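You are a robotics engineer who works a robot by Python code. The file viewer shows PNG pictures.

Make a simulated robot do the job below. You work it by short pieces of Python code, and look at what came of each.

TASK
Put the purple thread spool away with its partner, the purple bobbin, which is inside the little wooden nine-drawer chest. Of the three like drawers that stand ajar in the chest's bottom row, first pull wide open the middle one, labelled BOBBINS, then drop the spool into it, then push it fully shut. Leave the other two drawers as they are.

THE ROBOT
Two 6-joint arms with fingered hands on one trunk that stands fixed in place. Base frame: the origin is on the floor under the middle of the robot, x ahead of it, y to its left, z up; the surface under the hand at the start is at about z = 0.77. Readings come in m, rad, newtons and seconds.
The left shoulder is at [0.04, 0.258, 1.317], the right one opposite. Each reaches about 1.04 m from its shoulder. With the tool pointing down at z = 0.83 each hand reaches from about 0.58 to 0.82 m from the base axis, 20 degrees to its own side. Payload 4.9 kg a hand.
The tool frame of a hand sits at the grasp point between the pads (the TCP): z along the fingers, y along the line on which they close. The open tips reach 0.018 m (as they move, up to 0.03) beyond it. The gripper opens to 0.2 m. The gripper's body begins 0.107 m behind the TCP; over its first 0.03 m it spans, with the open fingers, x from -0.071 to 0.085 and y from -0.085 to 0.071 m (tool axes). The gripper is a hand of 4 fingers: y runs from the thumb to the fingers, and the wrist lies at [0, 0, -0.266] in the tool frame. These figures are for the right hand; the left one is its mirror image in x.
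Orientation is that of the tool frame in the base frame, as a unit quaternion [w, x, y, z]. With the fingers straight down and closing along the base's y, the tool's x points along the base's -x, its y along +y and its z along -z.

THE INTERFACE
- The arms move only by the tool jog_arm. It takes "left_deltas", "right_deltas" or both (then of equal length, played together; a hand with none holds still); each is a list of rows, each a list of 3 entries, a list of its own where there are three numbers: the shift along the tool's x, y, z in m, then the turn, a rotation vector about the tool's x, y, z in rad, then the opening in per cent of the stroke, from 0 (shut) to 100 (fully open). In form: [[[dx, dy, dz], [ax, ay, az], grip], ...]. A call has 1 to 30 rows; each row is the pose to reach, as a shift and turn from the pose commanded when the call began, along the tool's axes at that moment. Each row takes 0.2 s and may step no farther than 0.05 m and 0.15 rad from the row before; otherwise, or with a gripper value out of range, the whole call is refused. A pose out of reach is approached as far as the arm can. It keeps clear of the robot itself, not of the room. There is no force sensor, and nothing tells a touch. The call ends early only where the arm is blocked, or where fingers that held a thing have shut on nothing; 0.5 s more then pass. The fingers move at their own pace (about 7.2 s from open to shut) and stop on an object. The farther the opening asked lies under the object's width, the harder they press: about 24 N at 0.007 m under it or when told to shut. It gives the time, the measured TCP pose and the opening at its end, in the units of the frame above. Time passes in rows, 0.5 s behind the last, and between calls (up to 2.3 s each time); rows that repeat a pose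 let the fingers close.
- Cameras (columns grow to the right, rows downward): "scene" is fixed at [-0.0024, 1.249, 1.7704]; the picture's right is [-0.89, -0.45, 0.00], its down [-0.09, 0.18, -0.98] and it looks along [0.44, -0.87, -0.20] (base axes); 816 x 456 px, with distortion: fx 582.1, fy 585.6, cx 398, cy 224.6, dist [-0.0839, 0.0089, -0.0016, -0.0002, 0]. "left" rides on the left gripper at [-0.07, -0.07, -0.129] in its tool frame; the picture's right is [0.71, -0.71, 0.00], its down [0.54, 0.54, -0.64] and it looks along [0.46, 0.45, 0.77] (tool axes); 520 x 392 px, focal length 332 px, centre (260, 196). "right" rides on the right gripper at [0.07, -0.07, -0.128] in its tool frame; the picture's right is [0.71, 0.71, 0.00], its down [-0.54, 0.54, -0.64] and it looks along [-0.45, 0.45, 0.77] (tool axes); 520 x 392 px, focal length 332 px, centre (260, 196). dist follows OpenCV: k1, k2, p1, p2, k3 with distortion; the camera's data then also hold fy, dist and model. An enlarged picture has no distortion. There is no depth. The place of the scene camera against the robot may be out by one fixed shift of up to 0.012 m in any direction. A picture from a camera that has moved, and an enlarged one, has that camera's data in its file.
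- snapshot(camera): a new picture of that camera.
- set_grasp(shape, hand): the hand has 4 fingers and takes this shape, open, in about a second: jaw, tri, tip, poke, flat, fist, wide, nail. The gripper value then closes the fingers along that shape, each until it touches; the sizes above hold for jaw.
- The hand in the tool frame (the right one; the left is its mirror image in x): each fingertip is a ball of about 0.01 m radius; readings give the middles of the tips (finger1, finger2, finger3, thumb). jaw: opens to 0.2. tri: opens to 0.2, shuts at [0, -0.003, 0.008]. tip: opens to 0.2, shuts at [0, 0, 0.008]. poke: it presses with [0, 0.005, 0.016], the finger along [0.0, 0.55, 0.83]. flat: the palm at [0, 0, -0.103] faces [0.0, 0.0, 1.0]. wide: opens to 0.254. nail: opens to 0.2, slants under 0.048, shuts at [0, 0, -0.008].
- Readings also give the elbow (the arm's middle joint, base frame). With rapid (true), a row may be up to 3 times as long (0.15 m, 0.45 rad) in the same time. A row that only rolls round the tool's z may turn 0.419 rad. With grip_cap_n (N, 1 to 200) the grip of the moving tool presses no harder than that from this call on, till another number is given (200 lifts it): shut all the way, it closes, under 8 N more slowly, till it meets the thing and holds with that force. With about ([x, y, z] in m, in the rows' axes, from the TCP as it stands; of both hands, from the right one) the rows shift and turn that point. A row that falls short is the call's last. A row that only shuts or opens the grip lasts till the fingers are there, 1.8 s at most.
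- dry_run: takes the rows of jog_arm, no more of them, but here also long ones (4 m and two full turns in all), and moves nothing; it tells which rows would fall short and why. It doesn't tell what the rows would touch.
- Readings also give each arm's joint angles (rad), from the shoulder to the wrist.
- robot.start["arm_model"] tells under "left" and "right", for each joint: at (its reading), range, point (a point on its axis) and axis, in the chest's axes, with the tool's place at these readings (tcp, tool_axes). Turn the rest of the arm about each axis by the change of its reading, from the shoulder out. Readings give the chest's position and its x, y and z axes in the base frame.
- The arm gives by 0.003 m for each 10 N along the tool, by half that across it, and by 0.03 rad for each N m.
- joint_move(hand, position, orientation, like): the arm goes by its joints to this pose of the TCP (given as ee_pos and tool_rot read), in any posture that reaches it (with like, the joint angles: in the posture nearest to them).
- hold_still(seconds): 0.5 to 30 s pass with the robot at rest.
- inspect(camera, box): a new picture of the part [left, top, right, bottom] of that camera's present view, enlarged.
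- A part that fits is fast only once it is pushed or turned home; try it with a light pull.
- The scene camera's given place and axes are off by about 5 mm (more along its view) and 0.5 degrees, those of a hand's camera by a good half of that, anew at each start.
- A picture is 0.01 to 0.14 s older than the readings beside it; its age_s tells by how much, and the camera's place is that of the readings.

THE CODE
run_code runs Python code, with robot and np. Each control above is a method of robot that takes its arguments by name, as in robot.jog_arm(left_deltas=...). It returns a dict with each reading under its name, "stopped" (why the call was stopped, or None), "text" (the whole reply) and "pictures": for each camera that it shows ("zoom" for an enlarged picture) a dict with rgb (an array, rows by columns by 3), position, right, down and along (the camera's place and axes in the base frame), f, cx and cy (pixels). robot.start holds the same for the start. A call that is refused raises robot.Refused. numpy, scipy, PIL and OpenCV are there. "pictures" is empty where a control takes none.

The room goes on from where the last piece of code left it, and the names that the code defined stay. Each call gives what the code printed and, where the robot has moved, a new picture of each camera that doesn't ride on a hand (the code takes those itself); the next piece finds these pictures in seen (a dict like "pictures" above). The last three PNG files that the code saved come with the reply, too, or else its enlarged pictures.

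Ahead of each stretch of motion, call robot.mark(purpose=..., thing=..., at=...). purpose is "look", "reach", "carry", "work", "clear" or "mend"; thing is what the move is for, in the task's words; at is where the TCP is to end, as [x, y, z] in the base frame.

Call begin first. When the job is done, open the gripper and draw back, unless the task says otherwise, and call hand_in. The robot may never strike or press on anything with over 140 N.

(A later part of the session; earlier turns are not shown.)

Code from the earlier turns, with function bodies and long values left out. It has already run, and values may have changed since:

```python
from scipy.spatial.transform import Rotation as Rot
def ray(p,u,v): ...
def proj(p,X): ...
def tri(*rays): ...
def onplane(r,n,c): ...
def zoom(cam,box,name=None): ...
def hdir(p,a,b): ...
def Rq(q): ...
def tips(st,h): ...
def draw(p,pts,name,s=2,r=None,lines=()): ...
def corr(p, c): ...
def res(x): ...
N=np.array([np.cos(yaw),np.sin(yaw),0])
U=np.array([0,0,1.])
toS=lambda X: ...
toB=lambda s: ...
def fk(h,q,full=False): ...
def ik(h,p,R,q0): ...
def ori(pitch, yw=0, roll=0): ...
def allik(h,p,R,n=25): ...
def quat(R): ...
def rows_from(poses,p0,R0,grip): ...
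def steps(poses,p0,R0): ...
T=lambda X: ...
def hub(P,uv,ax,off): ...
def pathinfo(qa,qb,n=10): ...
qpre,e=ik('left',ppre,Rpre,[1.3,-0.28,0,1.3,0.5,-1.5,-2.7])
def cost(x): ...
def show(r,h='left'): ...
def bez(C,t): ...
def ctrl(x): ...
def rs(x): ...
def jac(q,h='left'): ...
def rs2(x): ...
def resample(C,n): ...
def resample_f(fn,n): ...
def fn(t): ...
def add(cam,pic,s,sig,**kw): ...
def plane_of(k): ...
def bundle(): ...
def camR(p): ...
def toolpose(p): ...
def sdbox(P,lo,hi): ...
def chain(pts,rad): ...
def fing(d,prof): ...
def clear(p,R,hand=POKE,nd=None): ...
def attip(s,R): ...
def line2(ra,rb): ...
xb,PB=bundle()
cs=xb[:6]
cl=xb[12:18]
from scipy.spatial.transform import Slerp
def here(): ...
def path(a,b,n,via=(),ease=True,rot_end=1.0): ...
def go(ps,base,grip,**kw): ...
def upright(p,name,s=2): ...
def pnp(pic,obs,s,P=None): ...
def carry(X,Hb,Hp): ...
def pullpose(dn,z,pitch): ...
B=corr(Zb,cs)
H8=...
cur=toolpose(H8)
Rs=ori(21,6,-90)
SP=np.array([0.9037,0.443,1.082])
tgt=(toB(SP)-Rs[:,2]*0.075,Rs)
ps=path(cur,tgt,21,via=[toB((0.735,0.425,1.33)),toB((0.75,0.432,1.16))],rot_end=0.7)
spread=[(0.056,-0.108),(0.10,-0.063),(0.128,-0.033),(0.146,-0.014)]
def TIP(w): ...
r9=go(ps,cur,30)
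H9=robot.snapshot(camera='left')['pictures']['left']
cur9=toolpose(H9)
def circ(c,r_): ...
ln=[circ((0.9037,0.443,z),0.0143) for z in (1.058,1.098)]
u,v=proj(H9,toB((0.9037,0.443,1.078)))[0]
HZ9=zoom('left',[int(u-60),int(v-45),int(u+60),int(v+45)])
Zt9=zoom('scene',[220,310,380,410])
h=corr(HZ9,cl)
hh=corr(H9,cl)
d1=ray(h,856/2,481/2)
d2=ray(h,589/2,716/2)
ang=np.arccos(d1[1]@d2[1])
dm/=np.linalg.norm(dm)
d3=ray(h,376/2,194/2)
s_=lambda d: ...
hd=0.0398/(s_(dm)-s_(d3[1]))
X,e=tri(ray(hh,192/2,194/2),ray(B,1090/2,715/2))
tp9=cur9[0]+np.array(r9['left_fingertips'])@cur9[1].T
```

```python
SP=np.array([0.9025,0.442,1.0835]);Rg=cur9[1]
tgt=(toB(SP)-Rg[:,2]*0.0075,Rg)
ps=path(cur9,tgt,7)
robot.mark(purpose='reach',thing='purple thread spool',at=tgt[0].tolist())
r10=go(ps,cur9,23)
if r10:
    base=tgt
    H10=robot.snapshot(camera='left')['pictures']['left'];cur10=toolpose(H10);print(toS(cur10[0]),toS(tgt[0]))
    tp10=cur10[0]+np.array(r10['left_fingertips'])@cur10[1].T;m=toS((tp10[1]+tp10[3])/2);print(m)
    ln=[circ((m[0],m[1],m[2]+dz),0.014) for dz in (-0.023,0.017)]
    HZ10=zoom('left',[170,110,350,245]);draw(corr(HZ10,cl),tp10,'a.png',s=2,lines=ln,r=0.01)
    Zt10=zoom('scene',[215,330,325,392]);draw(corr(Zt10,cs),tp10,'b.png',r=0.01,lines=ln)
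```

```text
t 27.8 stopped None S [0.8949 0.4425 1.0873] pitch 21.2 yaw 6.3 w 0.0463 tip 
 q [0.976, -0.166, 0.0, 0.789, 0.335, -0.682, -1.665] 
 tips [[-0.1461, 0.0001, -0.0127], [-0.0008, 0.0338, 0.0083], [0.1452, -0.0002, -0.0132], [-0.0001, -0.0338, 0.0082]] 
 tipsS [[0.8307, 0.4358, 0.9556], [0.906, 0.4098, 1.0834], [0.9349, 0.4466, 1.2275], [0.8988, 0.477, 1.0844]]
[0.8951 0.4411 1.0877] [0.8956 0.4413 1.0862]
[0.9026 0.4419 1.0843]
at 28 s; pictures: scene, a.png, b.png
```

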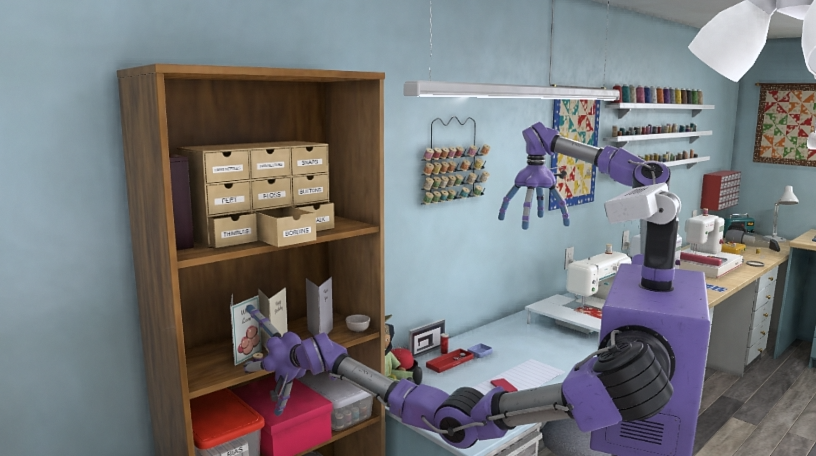

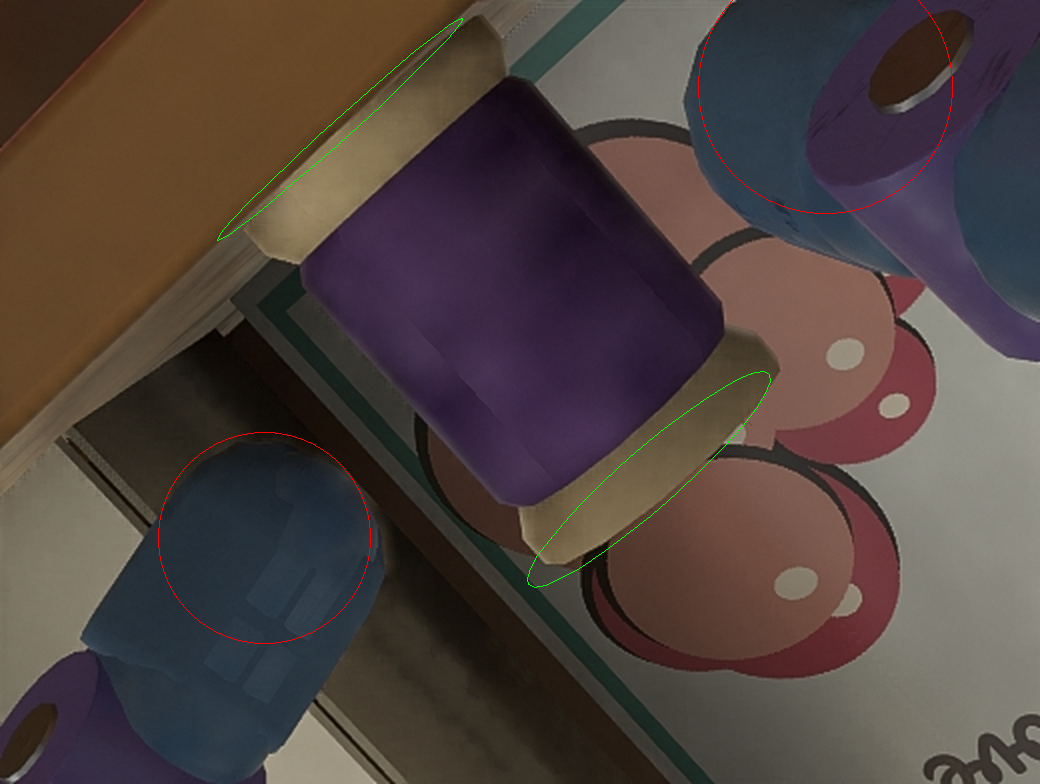

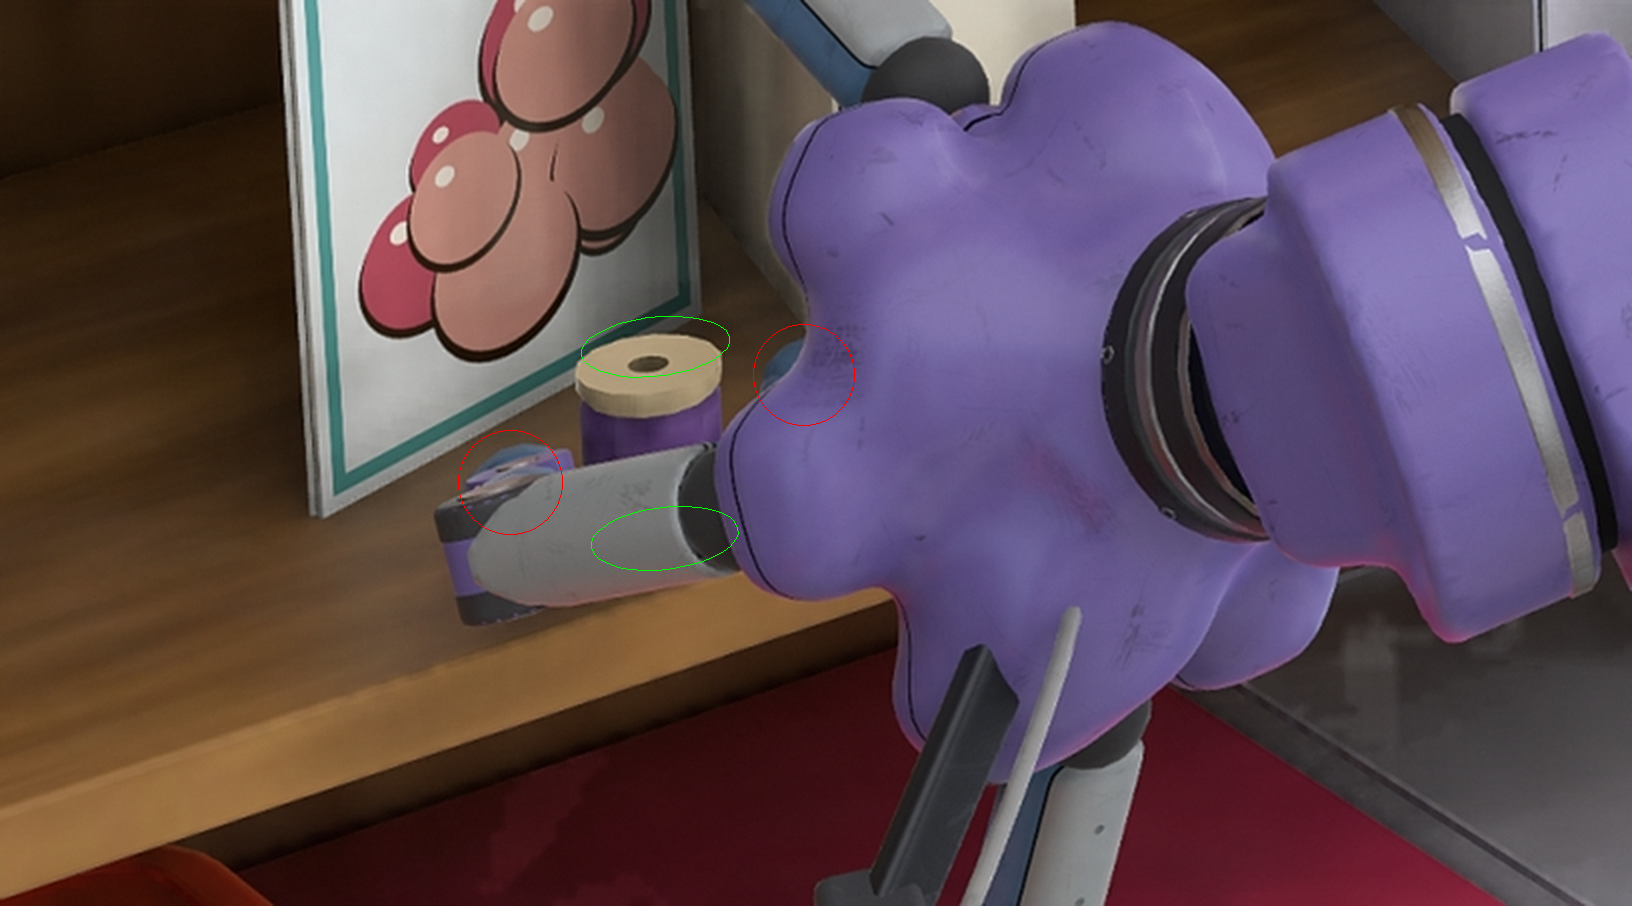

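```python
t2=(base[0]+toB((0.003,0.0006,0.0005)),base[1])
robot.mark(purpose='reach',thing='purple thread spool',at=t2[0].tolist())
r11=go([t2,t2],base,[20,0],grip_cap_n=12)
base=t2
HZ11=zoom('left',[170,110,350,245]);cur11=toolpose(HZ11);tp11=cur11[0]+np.array(r11['left_fingertips'])@cur11[1].T;m=toS((tp11[1]+tp11[3])/2);print(m)
ln=[circ((m[0],m[1],m[2]+dz),0.014) for dz in (-0.023,0.017)]
draw(corr(HZ11,cl),tp11,'a.png',s=2,lines=ln,r=0.01)
Zt11=zoom('scene',[215,330,325,392]);draw(Zt11,[],'b.png')
Zt11b=zoom('scene',[225,180,345,255]);draw(Zt11b,[],'c.png')
```

```text
t 29.6 stopped None S [0.8997 0.444  1.0878] pitch 21.2 yaw 6.3 w 0.0259 tip 
 q [0.991, -0.164, 0.0, 0.761, 0.335, -0.668, -1.67] 
 tips [[-0.1281, 0.0, 0.0011], [0.0, 0.0207, 0.0066], [0.1319, 0.0002, -0.0021], [0.001, -0.0198, 0.0073]] 
 tipsS [[0.8546, 0.4394, 0.968], [0.9081, 0.4241, 1.0853], [0.9453, 0.4484, 1.2115], [0.9047, 0.4645, 1.0862]]
[0.9032 0.4414 1.0865]
at 30 s; pictures: scene, a.png, b.png, c.png
```

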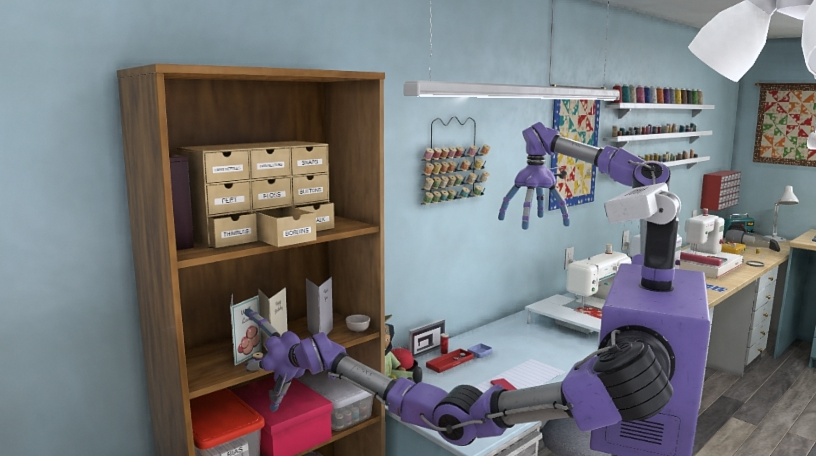

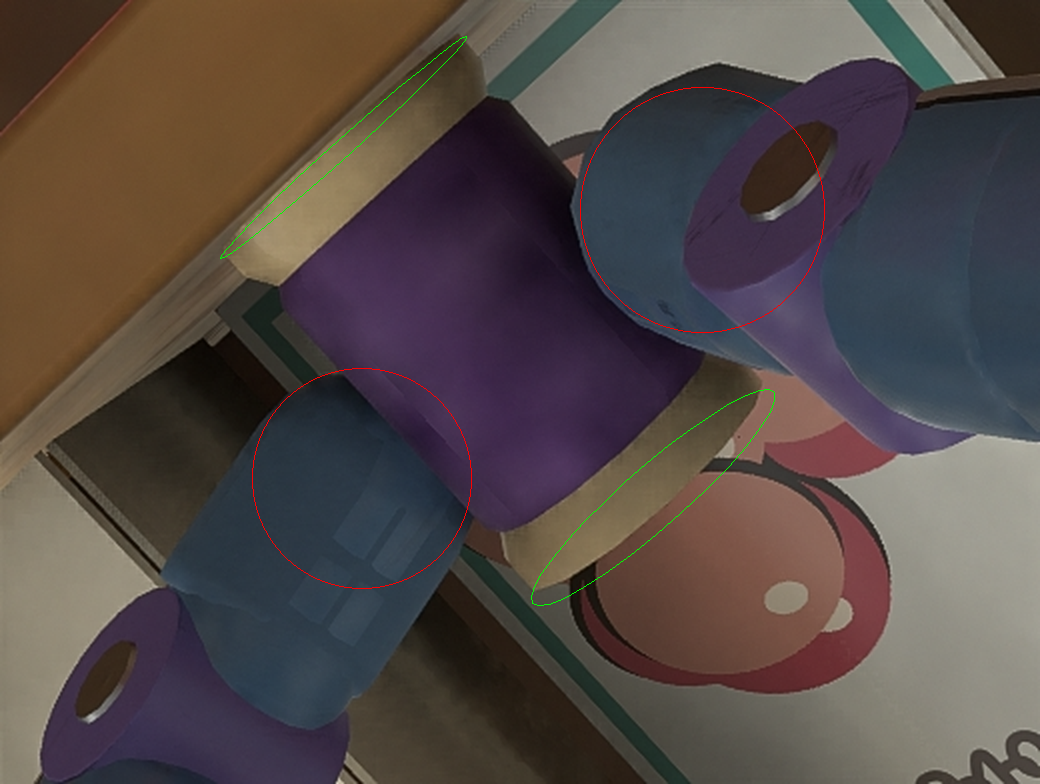

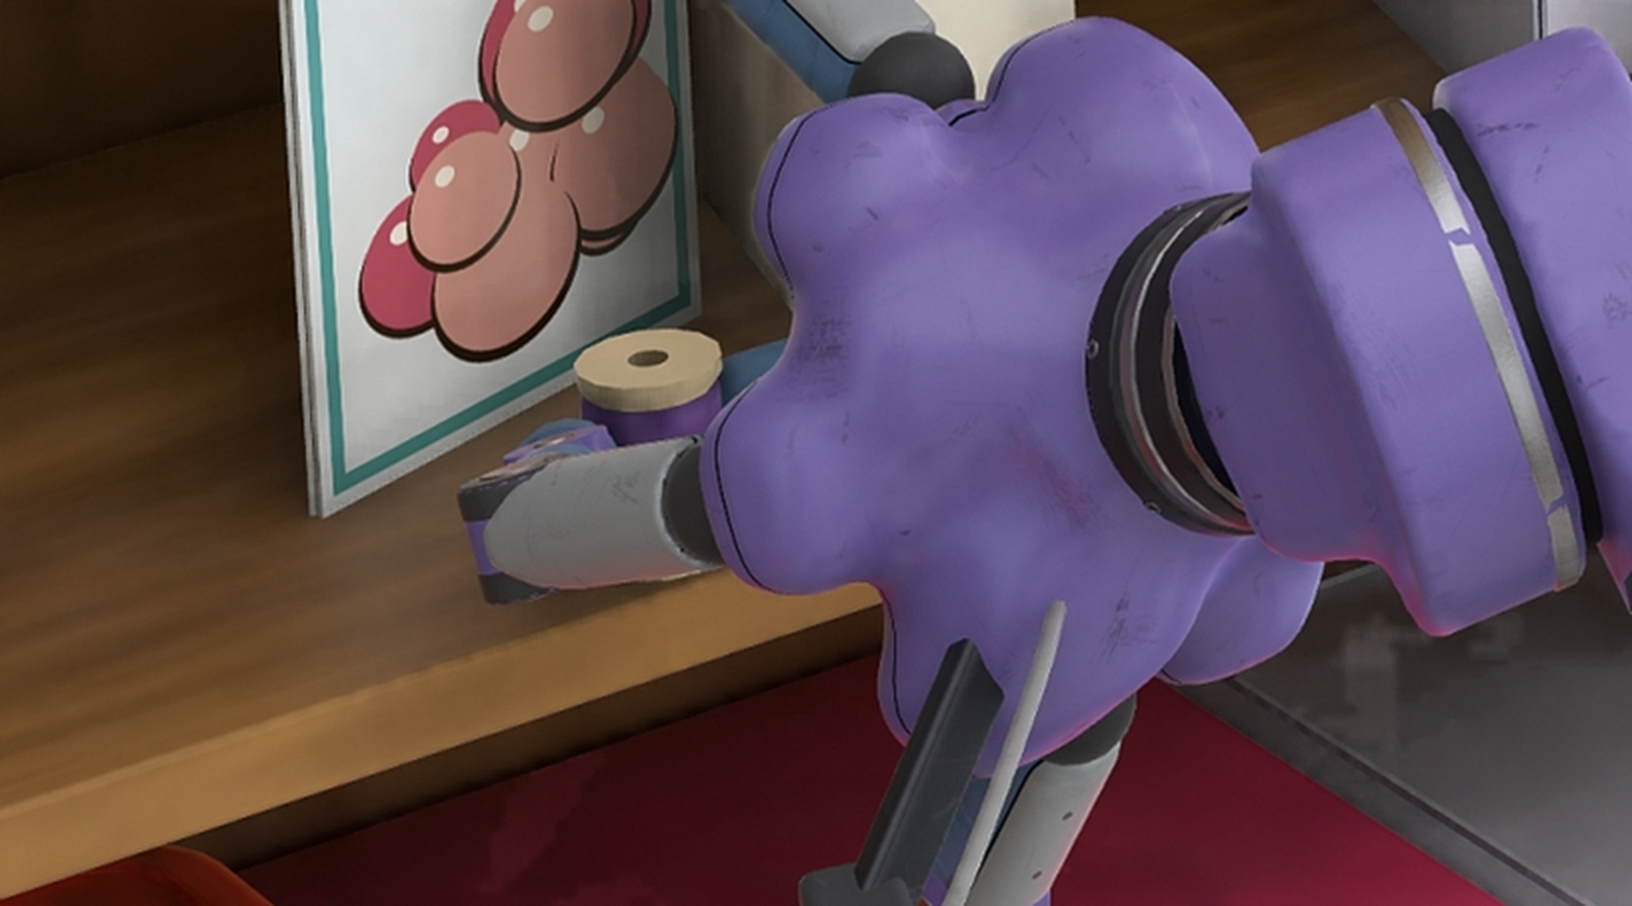

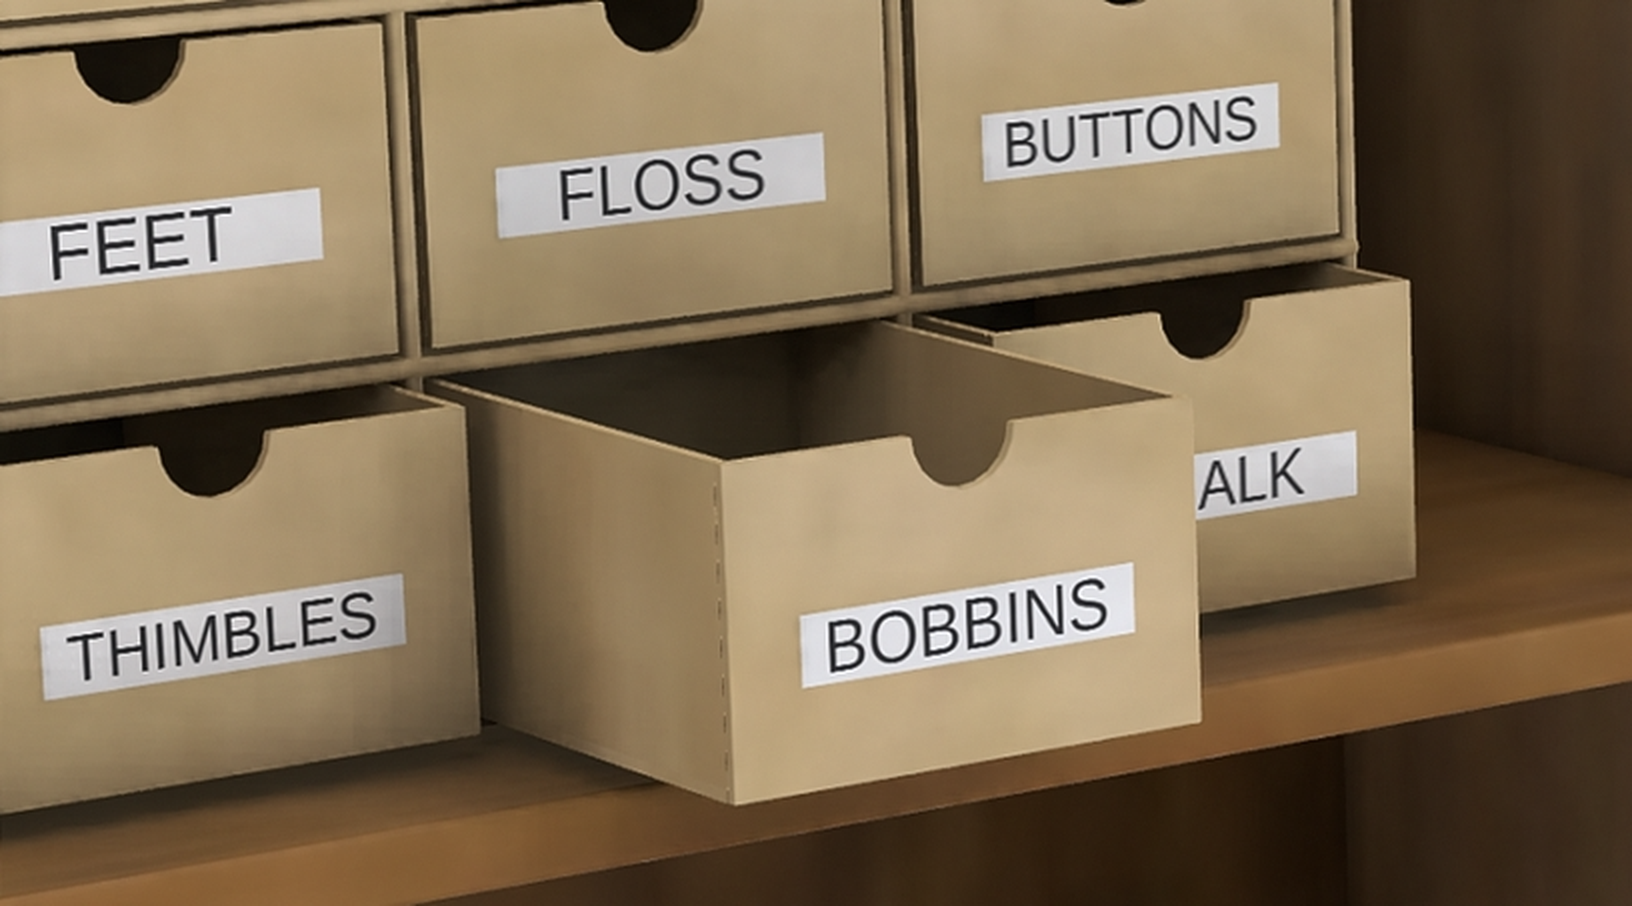

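```python
from scipy.interpolate import CubicSpline
spread=[(0.056,-0.108),(0.092,-0.056),(0.114,-0.021),(0.128,0.001)]
def spline(pts,n,ramp=0.2):
    pts=np.array(pts);s=np.r_[0,np.cumsum(np.linalg.norm(np.diff(pts,axis=0),axis=1))];c=CubicSpline(s,pts,bc_type='natural')
    t=(np.arange(n)+0.5)/n;v=np.minimum(1,0.15+np.minimum(t,1-t)/ramp);u=np.cumsum(v)/v.sum()
    return c(u*s[-1]),u
s0_=toS(cur11[0]);Rd=ori(22,5,-90)
W,u=spline([s0_,s0_+(-0.008,0,0.018),(0.83,0.432,1.15),(0.765,0.41,1.24),(0.752,0.385,1.35),(0.765,0.36,1.46),(0.80,0.348,1.525),(0.84,0.343,1.538),(0.870,0.342,1.528)],28)
sl=Slerp([0,1],Rot.from_matrix([cur11[1],Rd]))
ps=[(toB(w),sl(min(1,t)).as_matrix()) for w,t in zip(W,u)]
hand=TIP(0.022);hand['sp']=chain([cur11[1].T@(U*dz)+[0,0,0.007] for dz in(-0.02,0.01)],[0.016,0.016])
cl_=[min(min(v) for v in clear(*p,hand=hand,nd=0.8395).values()) for p in ps];print(cl_,steps(ps,*cur11).max(0),ik('left',*ps[-1],qpre))
if min(cl_)>12:
    robot.mark(purpose='carry',thing='purple thread spool',at=toB((0.878,0.342,1.49)).tolist())
    r12=go(ps,cur11,0)
    if r12:
        base=ps[-1]
        H12=robot.snapshot(camera='left')['pictures']['left'];cur12=toolpose(H12);print(toS(cur12[0]));upright(H12,'a.png')
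        Zt12=zoom('scene',[230,165,390,265]);draw(Zt12,[],'b.png')
```

```text
[161.0, 151.7, 140.3, 128.4, 116.2, 104.0, 92.8, 82.9, 75.1, 57.0, 39.8, 28.1, 27.1, 28.5, 28.6, 28.1, 34.8, 49.8, 56.5, 51.1, 43.6, 32.7, 21.6, 16.4, 16.9, 18.6, 10.7, 5.4] [0.0254 0.0009] (array([ 1.6701, -0.27  ,  0.    ,  0.6394,  0.4026, -1.3192, -1.1985]), np.float64(7.418856012417772e-09))
at 30 s; pictures: none, as the robot has not moved
```

```python
Rd=ori(27,5,-90)
W,u=spline([s0_,s0_+(-0.008,0,0.018),(0.83,0.432,1.15),(0.762,0.41,1.24),(0.750,0.385,1.35),(0.765,0.36,1.46),(0.80,0.348,1.522),(0.838,0.343,1.535),(0.867,0.342,1.522)],26)
sl=Slerp([0,1],Rot.from_matrix([cur11[1],Rd]))
ps=[(toB(w),sl(min(1,t*t)).as_matrix()) for w,t in zip(W,u)]
cl_=[min(min(v) for v in clear(*p,hand=hand,nd=0.8395).values()) for p in ps];print(cl_,steps(ps,*cur11).max(0),ik('left',*ps[-1],qpre))
print(clear(toB((0.876,0.342,1.487)),Rd,hand=hand,nd=0.8395),ik('left',toB((0.876,0.342,1.487)),Rd,qpre))
if min(cl_)>11:
    robot.mark(purpose='carry',thing='purple thread spool',at=toB((0.876,0.342,1.49)).tolist())
    r12=go(ps,cur11,0)
    if r12:
        base=ps[-1]
        H12=robot.snapshot(camera='left')['pictures']['left'];cur12=toolpose(H12);print(toS(cur12[0]));draw(H12,[],'a.png',s=3)
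        Zt12=zoom('scene',[230,165,390,265]);draw(Zt12,[],'b.png')
```

```text
[160.4, 150.1, 137.6, 124.8, 111.4, 99.1, 88.2, 79.4, 65.4, 46.7, 32.2, 27.8, 28.7, 28.1, 26.5, 33.2, 49.4, 55.4, 48.5, 39.6, 26.9, 16.0, 13.8, 12.9, 15.0, 17.6] [0.0271 0.0081] (array([ 1.7741, -0.261 ,  0.    ,  0.473 ,  0.4383, -1.3452, -1.1854]), np.float64(6.001987139831417e-09))
{'th': [4.0, 69.8, 59.2, 68.7], 'f1': [25.4, 170.0, 124.9, 60.1], 'f2': [6.5, 66.1, 57.4, 68.5], 'f3': [92.2, 16.2, 121.1, 178.5], 'sp': [20.7, 62.8, 69.0, 44.6]} (array([ 1.678 , -0.2713,  0.    ,  0.5622,  0.4115, -1.341 , -1.191 ]), np.float64(1.1225317905979013e-10))
t 35.2 stopped None S [0.868  0.3437 1.5212] pitch 26.9 yaw 5.3 w 0.0259 tip 
 q [1.775, -0.258, 0.0, 0.463, 0.435, -1.33, -1.187] 
 tips [[-0.1294, -0.0008, 0.0006], [0.0, 0.0207, 0.0066], [0.116, -0.0002, 0.0069], [0.001, -0.0198, 0.0073]] 
 tipsS [[0.8103, 0.3386, 1.4055], [0.8759, 0.3236, 1.5183], [0.9264, 0.3498, 1.6215], [0.8731, 0.364, 1.5187]]
[0.8689 0.3423 1.5209]
at 35 s; pictures: scene, a.png, b.png
```

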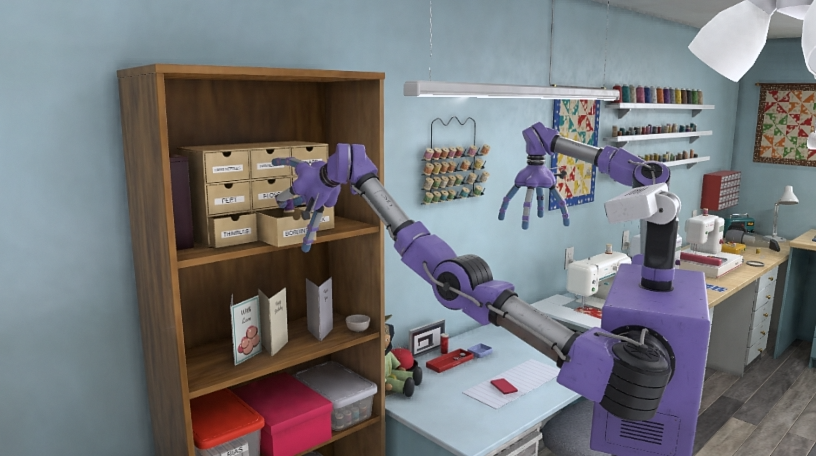

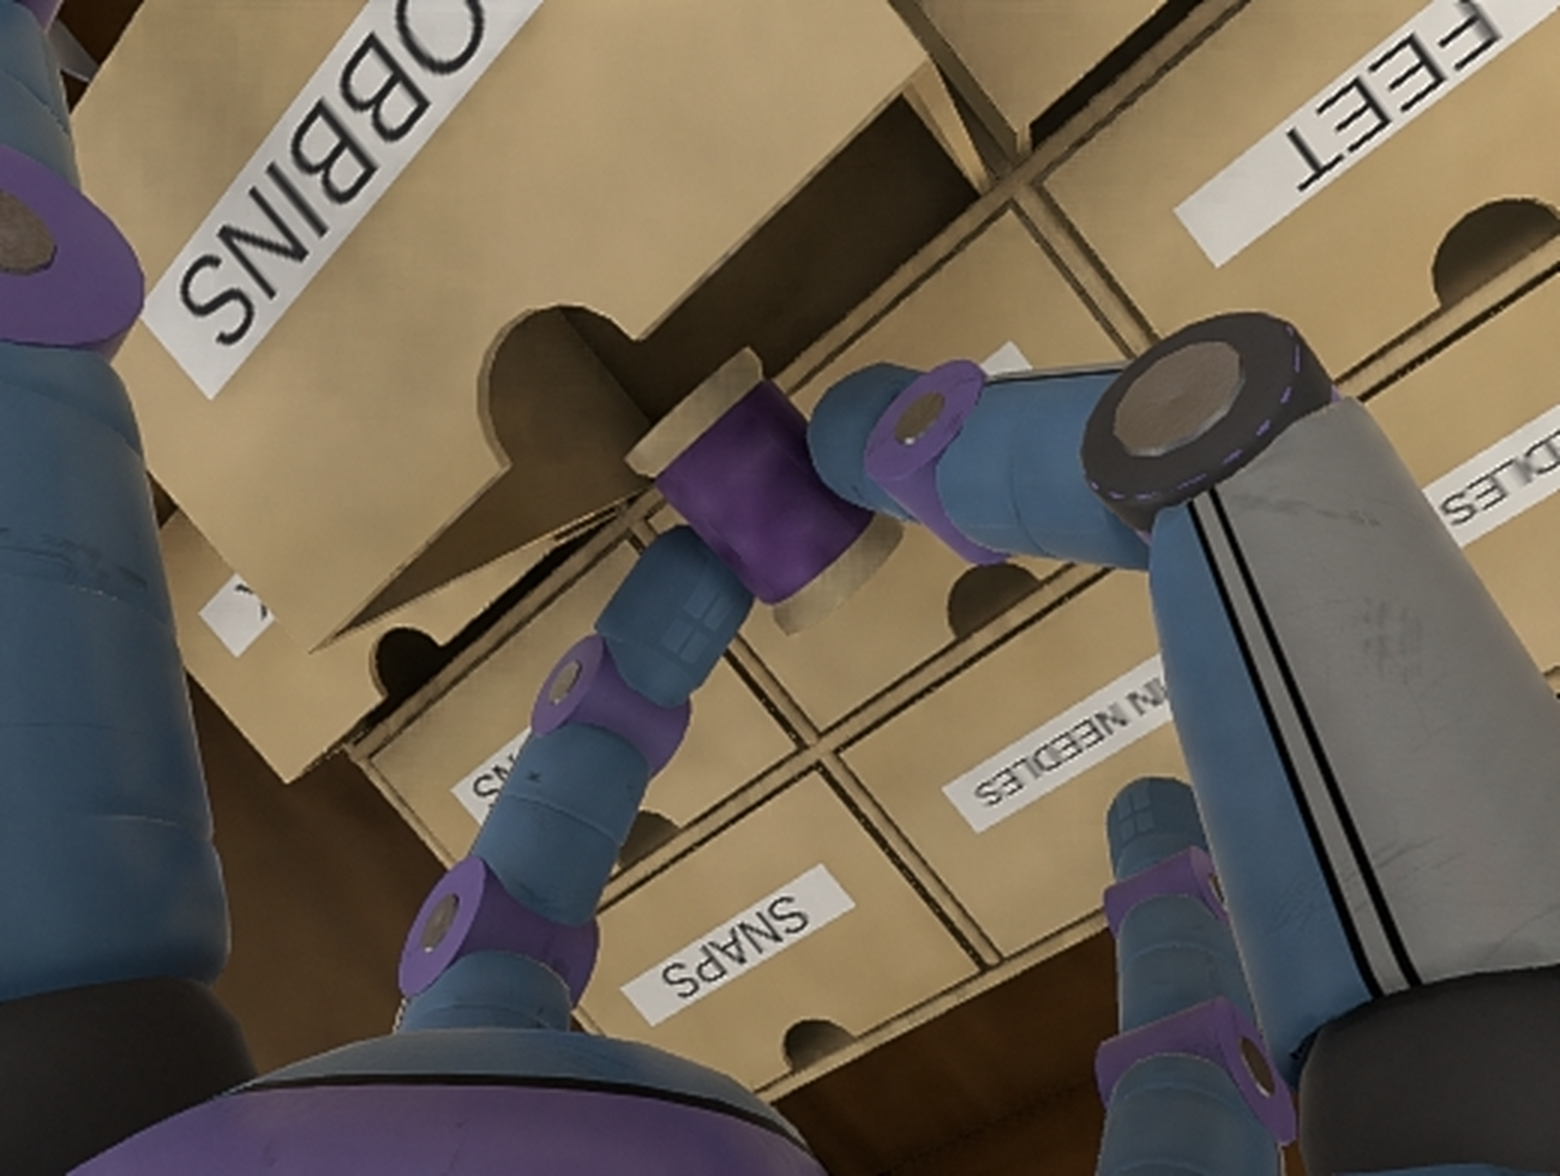

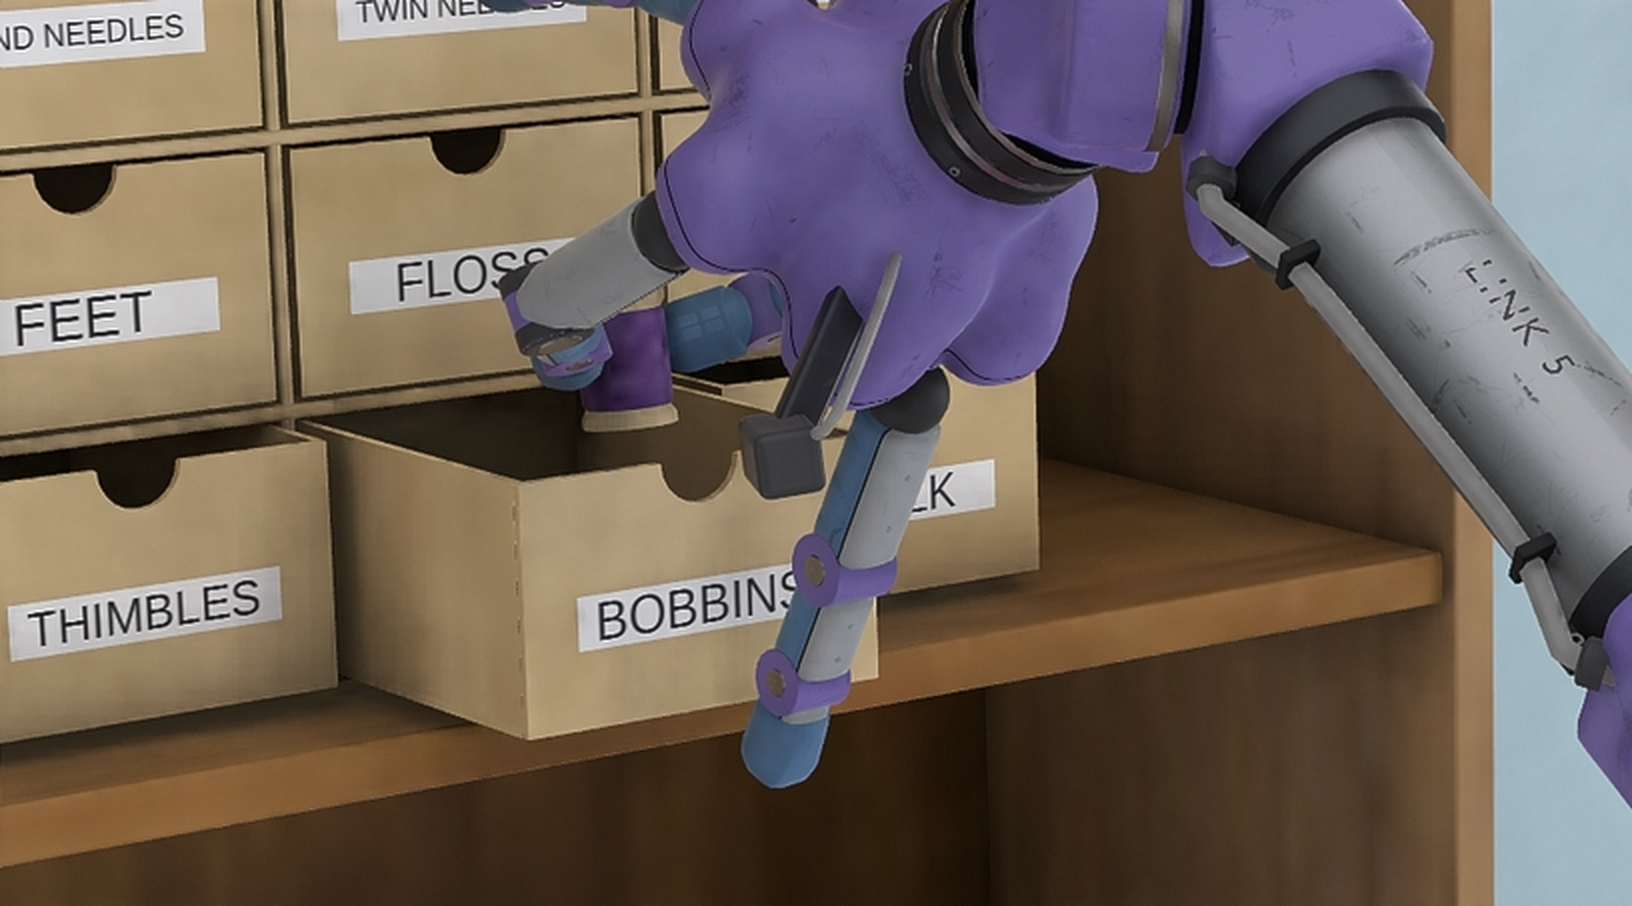

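```python
PO=dict(PB)
for k in PO:
    if k[0] in 'bn': PO[k]=PB[k]-N*(0.935-0.8395)
o12=dict(bTL=(925,57),bTR=(310,652),feBR=(1173,210),feTR=(1218,267),snBL=(822,864),snTL=(855,905),snBR=(621,988),snTR=(652,1026),twBR=(942,789),twTR=(978,833),cTR=(286,783),blTR=(212,400),flBL=(1010,341))
Hp,Hb=pnp(H12,o12,3,PO)
pt=carry(cur12[0],Hb,Hp);Rt=camR(Hp)@camR(Hb).T@cur12[1];print(toS(pt))
tgt=(toB((0.8765,0.342,1.488)),Rt);print(clear(*tgt,hand=TIP(0.05),nd=0.8395))
if np.linalg.norm(pt-cur12[0])<0.006:
    robot.mark(purpose='carry',thing='purple thread spool',at=tgt[0].tolist())
    r13=go(path((pt,Rt),tgt,5),(pt,Rt),0);base=tgt
    robot.mark(purpose='clear',thing='purple thread spool',at=tgt[0].tolist())
    r14=go([tgt],tgt,24)
    H14=robot.snapshot(camera='left')['pictures']['left'];draw(H14,[],'a.png',s=3)
    Zt14=zoom('scene',[230,165,390,265]);draw(Zt14,[],'b.png')
```

```text
pnp [-0.0026 -0.0034 -0.0025  0.0054  0.0067  0.0027] rms px 0.8619340894936792
[0.8674 0.3445 1.5164]
{'th': [4.2, 70.9, 51.6, 69.7], 'f1': [24.1, 168.7, 123.1, 58.8], 'f2': [8.3, 63.9, 46.6, 69.6], 'f3': [92.9, 16.5, 121.7, 179.4]}
t 36.9 stopped None S [0.877  0.3416 1.4916] pitch 26.9 yaw 5.4 w 0.0259 tip 
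 q [1.71, -0.271, 0.0, 0.513, 0.405, -1.318, -1.194] 
 tips [[-0.1294, -0.0008, 0.0006], [0.0, 0.0207, 0.0066], [0.116, -0.0002, 0.0069], [0.001, -0.0198, 0.0073]] 
 tipsS [[0.8191, 0.3375, 1.376], [0.8848, 0.3216, 1.4885], [0.9355, 0.3469, 1.5919], [0.8821, 0.362, 1.4892]]
t 38.3 stopped None S [0.8773 0.3434 1.4936] pitch 27.0 yaw 5.2 w 0.0494 tip 
 q [1.712, -0.269, 0.0, 0.51, 0.407, -1.318, -1.192] 
 tips [[-0.1453, -0.0001, -0.0125], [0.0012, 0.0336, 0.008], [0.1428, 0.0003, -0.0115], [-0.0001, -0.0333, 0.008]] 
 tipsS [[0.8005, 0.3363, 1.3698], [0.888, 0.3106, 1.4911], [0.9317, 0.3482, 1.626], [0.8813, 0.3772, 1.4898]]
at 38 s; pictures: scene, a.png, b.png
```

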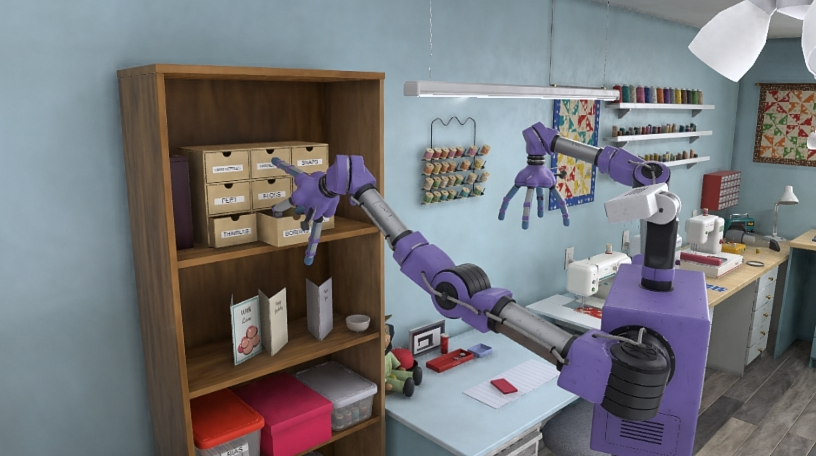

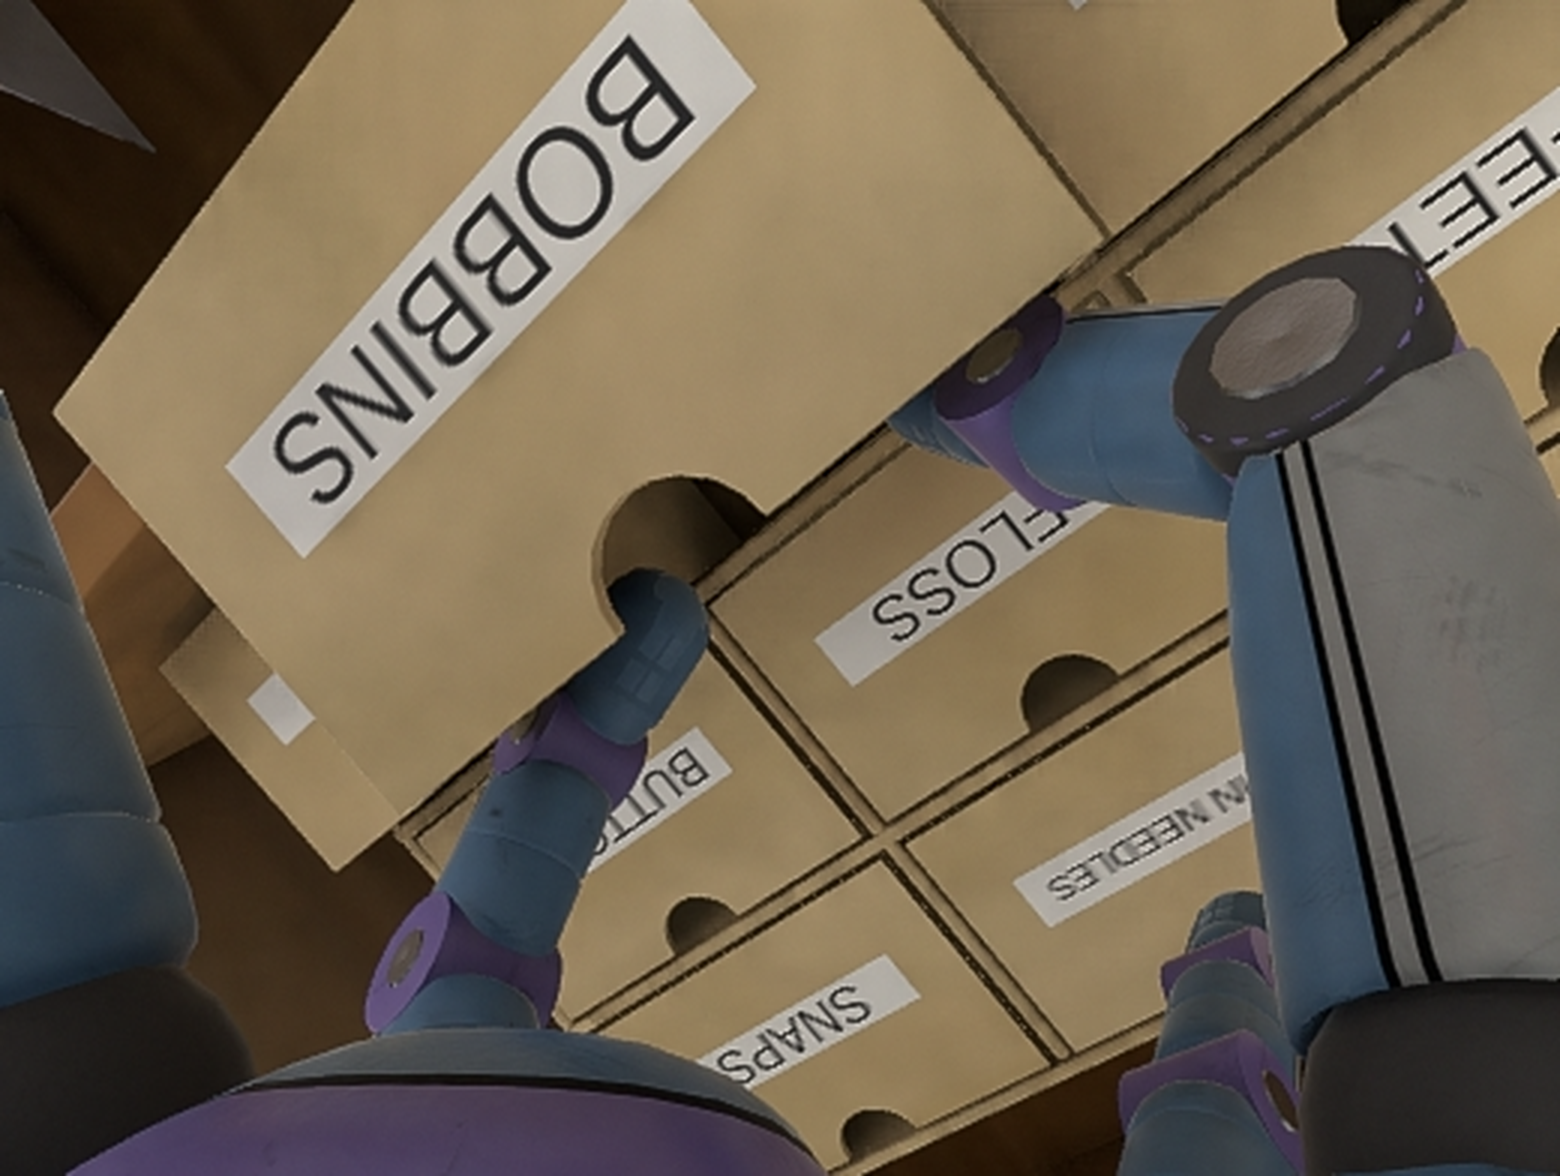

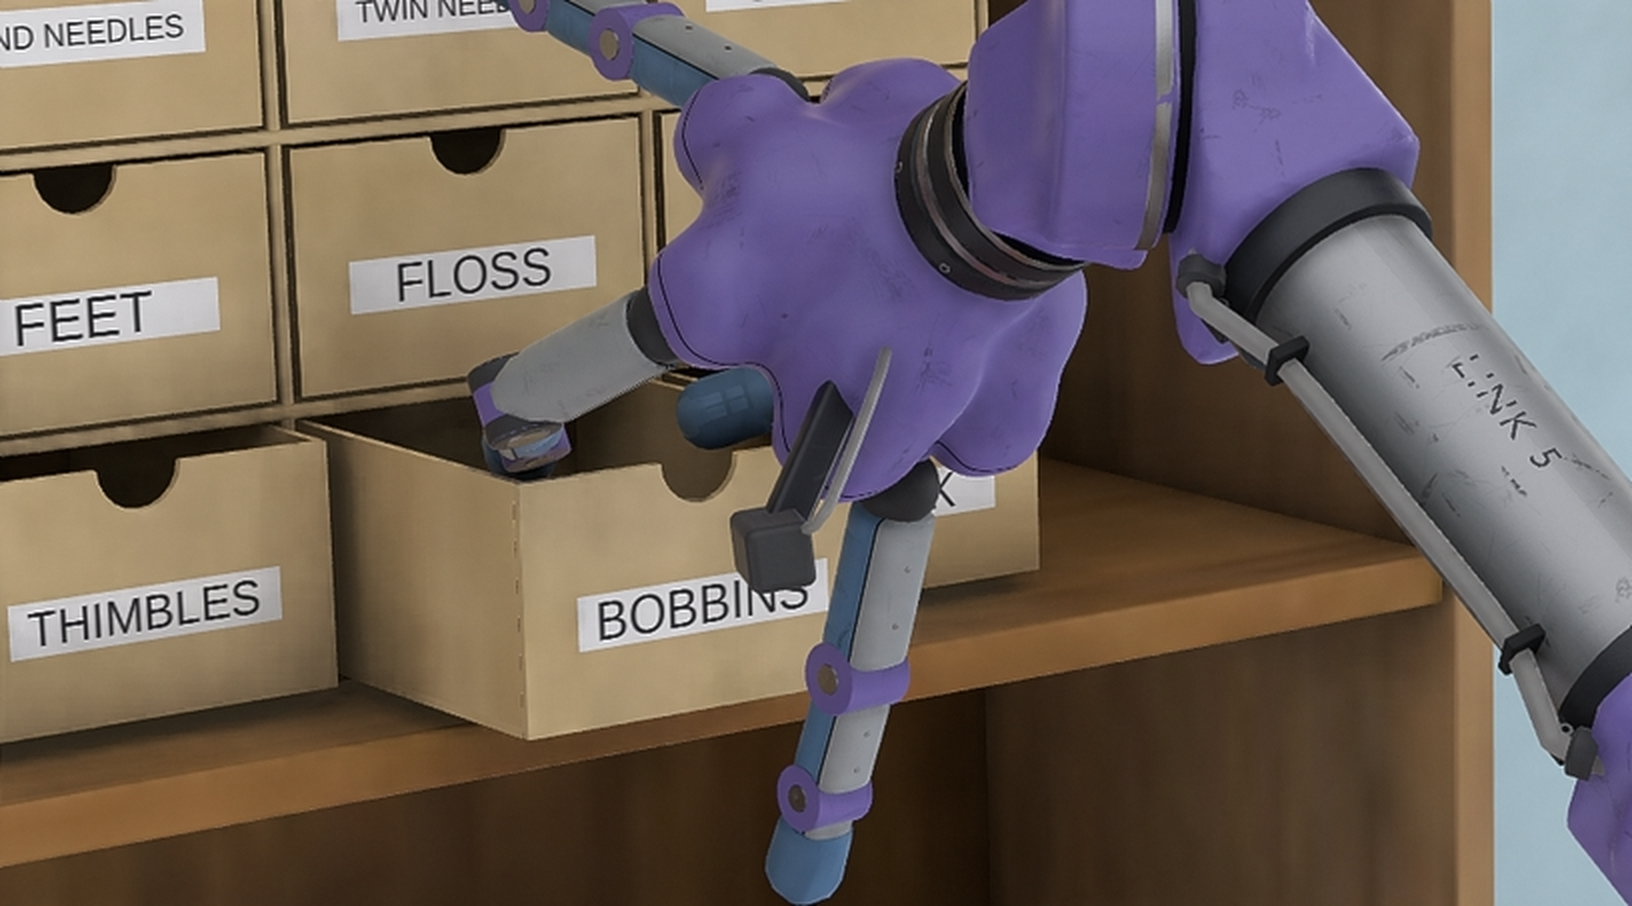

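```python
spread=[(0.056,-0.108),(0.099,-0.062),(0.128,-0.031),(0.145,-0.012)]
Rp=ori(2.5,0.5,-90)
W,u=spline([toS(base[0]),(0.864,0.342,1.503),(0.838,0.342,1.511),(0.812,0.342,1.499),(0.801,0.342,1.473),(0.803,0.342,1.455),(0.810,0.342,1.448)],13)
sl=Slerp([0,1],Rot.from_matrix([base[1],Rp]))
ps=[(toB(w),sl(np.clip((t-0.15)/0.85,0,1)).as_matrix()) for w,t in zip(W,u)]
cl_=[min(min(v) for v in clear(*p,hand=TIP(0.045),nd=0.8395).values()) for p in ps];print(cl_)
for n_ in (0.86,0.90,0.944): print(clear(toB((n_,0.342,1.447)),Rp,hand=TIP(0.04),nd=n_+0.019),ik('left',toB((n_,0.342,1.447)),Rp,r14['left_joint angles']))
print(robot.dry_run(left_deltas=rows_from(ps+[(toB((0.95,0.342,1.447)),Rp)],*base,20))['text'])
if min(cl_)>5:
    robot.mark(purpose='reach',thing='BOBBINS drawer',at=ps[-1][0].tolist())
    r15=go(ps,base,[24]*4+[20]*9)
    if r15:
        base=ps[-1]
        H15=robot.snapshot(camera='left')['pictures']['left'];cur15=toolpose(H15);print(toS(cur15[0]));draw(H15,[],'a.png',s=3)
        Zt15=zoom('scene',[230,165,390,265]);draw(Zt15,[],'b.png')
```

```text
[6.5, 10.7, 13.5, 13.2, 12.1, 10.5, 10.4, 12.8, 16.7, 19.1, 18.1, 13.3, 10.2]
{'th': [0.3, 91.4, 65.0, 36.7], 'f1': [89.7, 203.0, 145.2, 80.9], 'f2': [-0.3, 90.9, 64.6, 36.4], 'f3': [86.9, 96.7, 138.9, 153.2]} (array([ 1.1455, -0.299 ,  0.    ,  1.2033,  0.3832, -0.9962, -1.5091]), np.float64(2.6061711850635053e-08))
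{'th': [0.3, 56.4, 35.4, 31.7], 'f1': [89.7, 173.7, 119.5, 51.0], 'f2': [-0.3, 56.0, 35.2, 31.7], 'f3': [86.9, 56.7, 115.7, 127.2]} (array([ 1.2553, -0.286 ,  0.    ,  0.9769,  0.3599, -0.8499, -1.543 ]), np.float64(1.5910463183973378e-11))
{'th': [0.3, 30.3, 20.3, 31.7], 'f1': [89.7, 142.3, 92.7, 19.0], 'f2': [-0.3, 30.2, 19.5, 31.7], 'f3': [86.9, 12.7, 91.4, 102.3]} (array([ 1.4366, -0.2712,  0.    ,  0.6169,  0.3514, -0.6297, -1.6129]), np.float64(4.480803596026649e-09))
every row is in reach
left fingertips at the last pose, as now bent (base frame): [[0.993, -0.025, 1.306], [1.006, -0.067, 1.451], [1.008, -0.031, 1.593], [1.031, -0.004, 1.45]]
t 41.4 stopped None S [0.8131 0.3427 1.4522] pitch 2.7 yaw 0.2 w 0.0395 tip 
 q [1.056, -0.305, 0.0, 1.419, 0.435, -1.162, -1.477] 
 tips [[-0.1466, -0.0002, -0.0128], [0.0006, 0.031, 0.007], [0.1457, -0.0004, -0.0133], [0.0009, -0.03, 0.0079]] 
 tipsS [[0.7934, 0.3434, 1.3064], [0.8202, 0.3117, 1.4523], [0.8066, 0.3425, 1.5984], [0.8209, 0.3727, 1.4529]]
[0.8093 0.3431 1.4531]
at 41 s; pictures: scene, a.png, b.png
```

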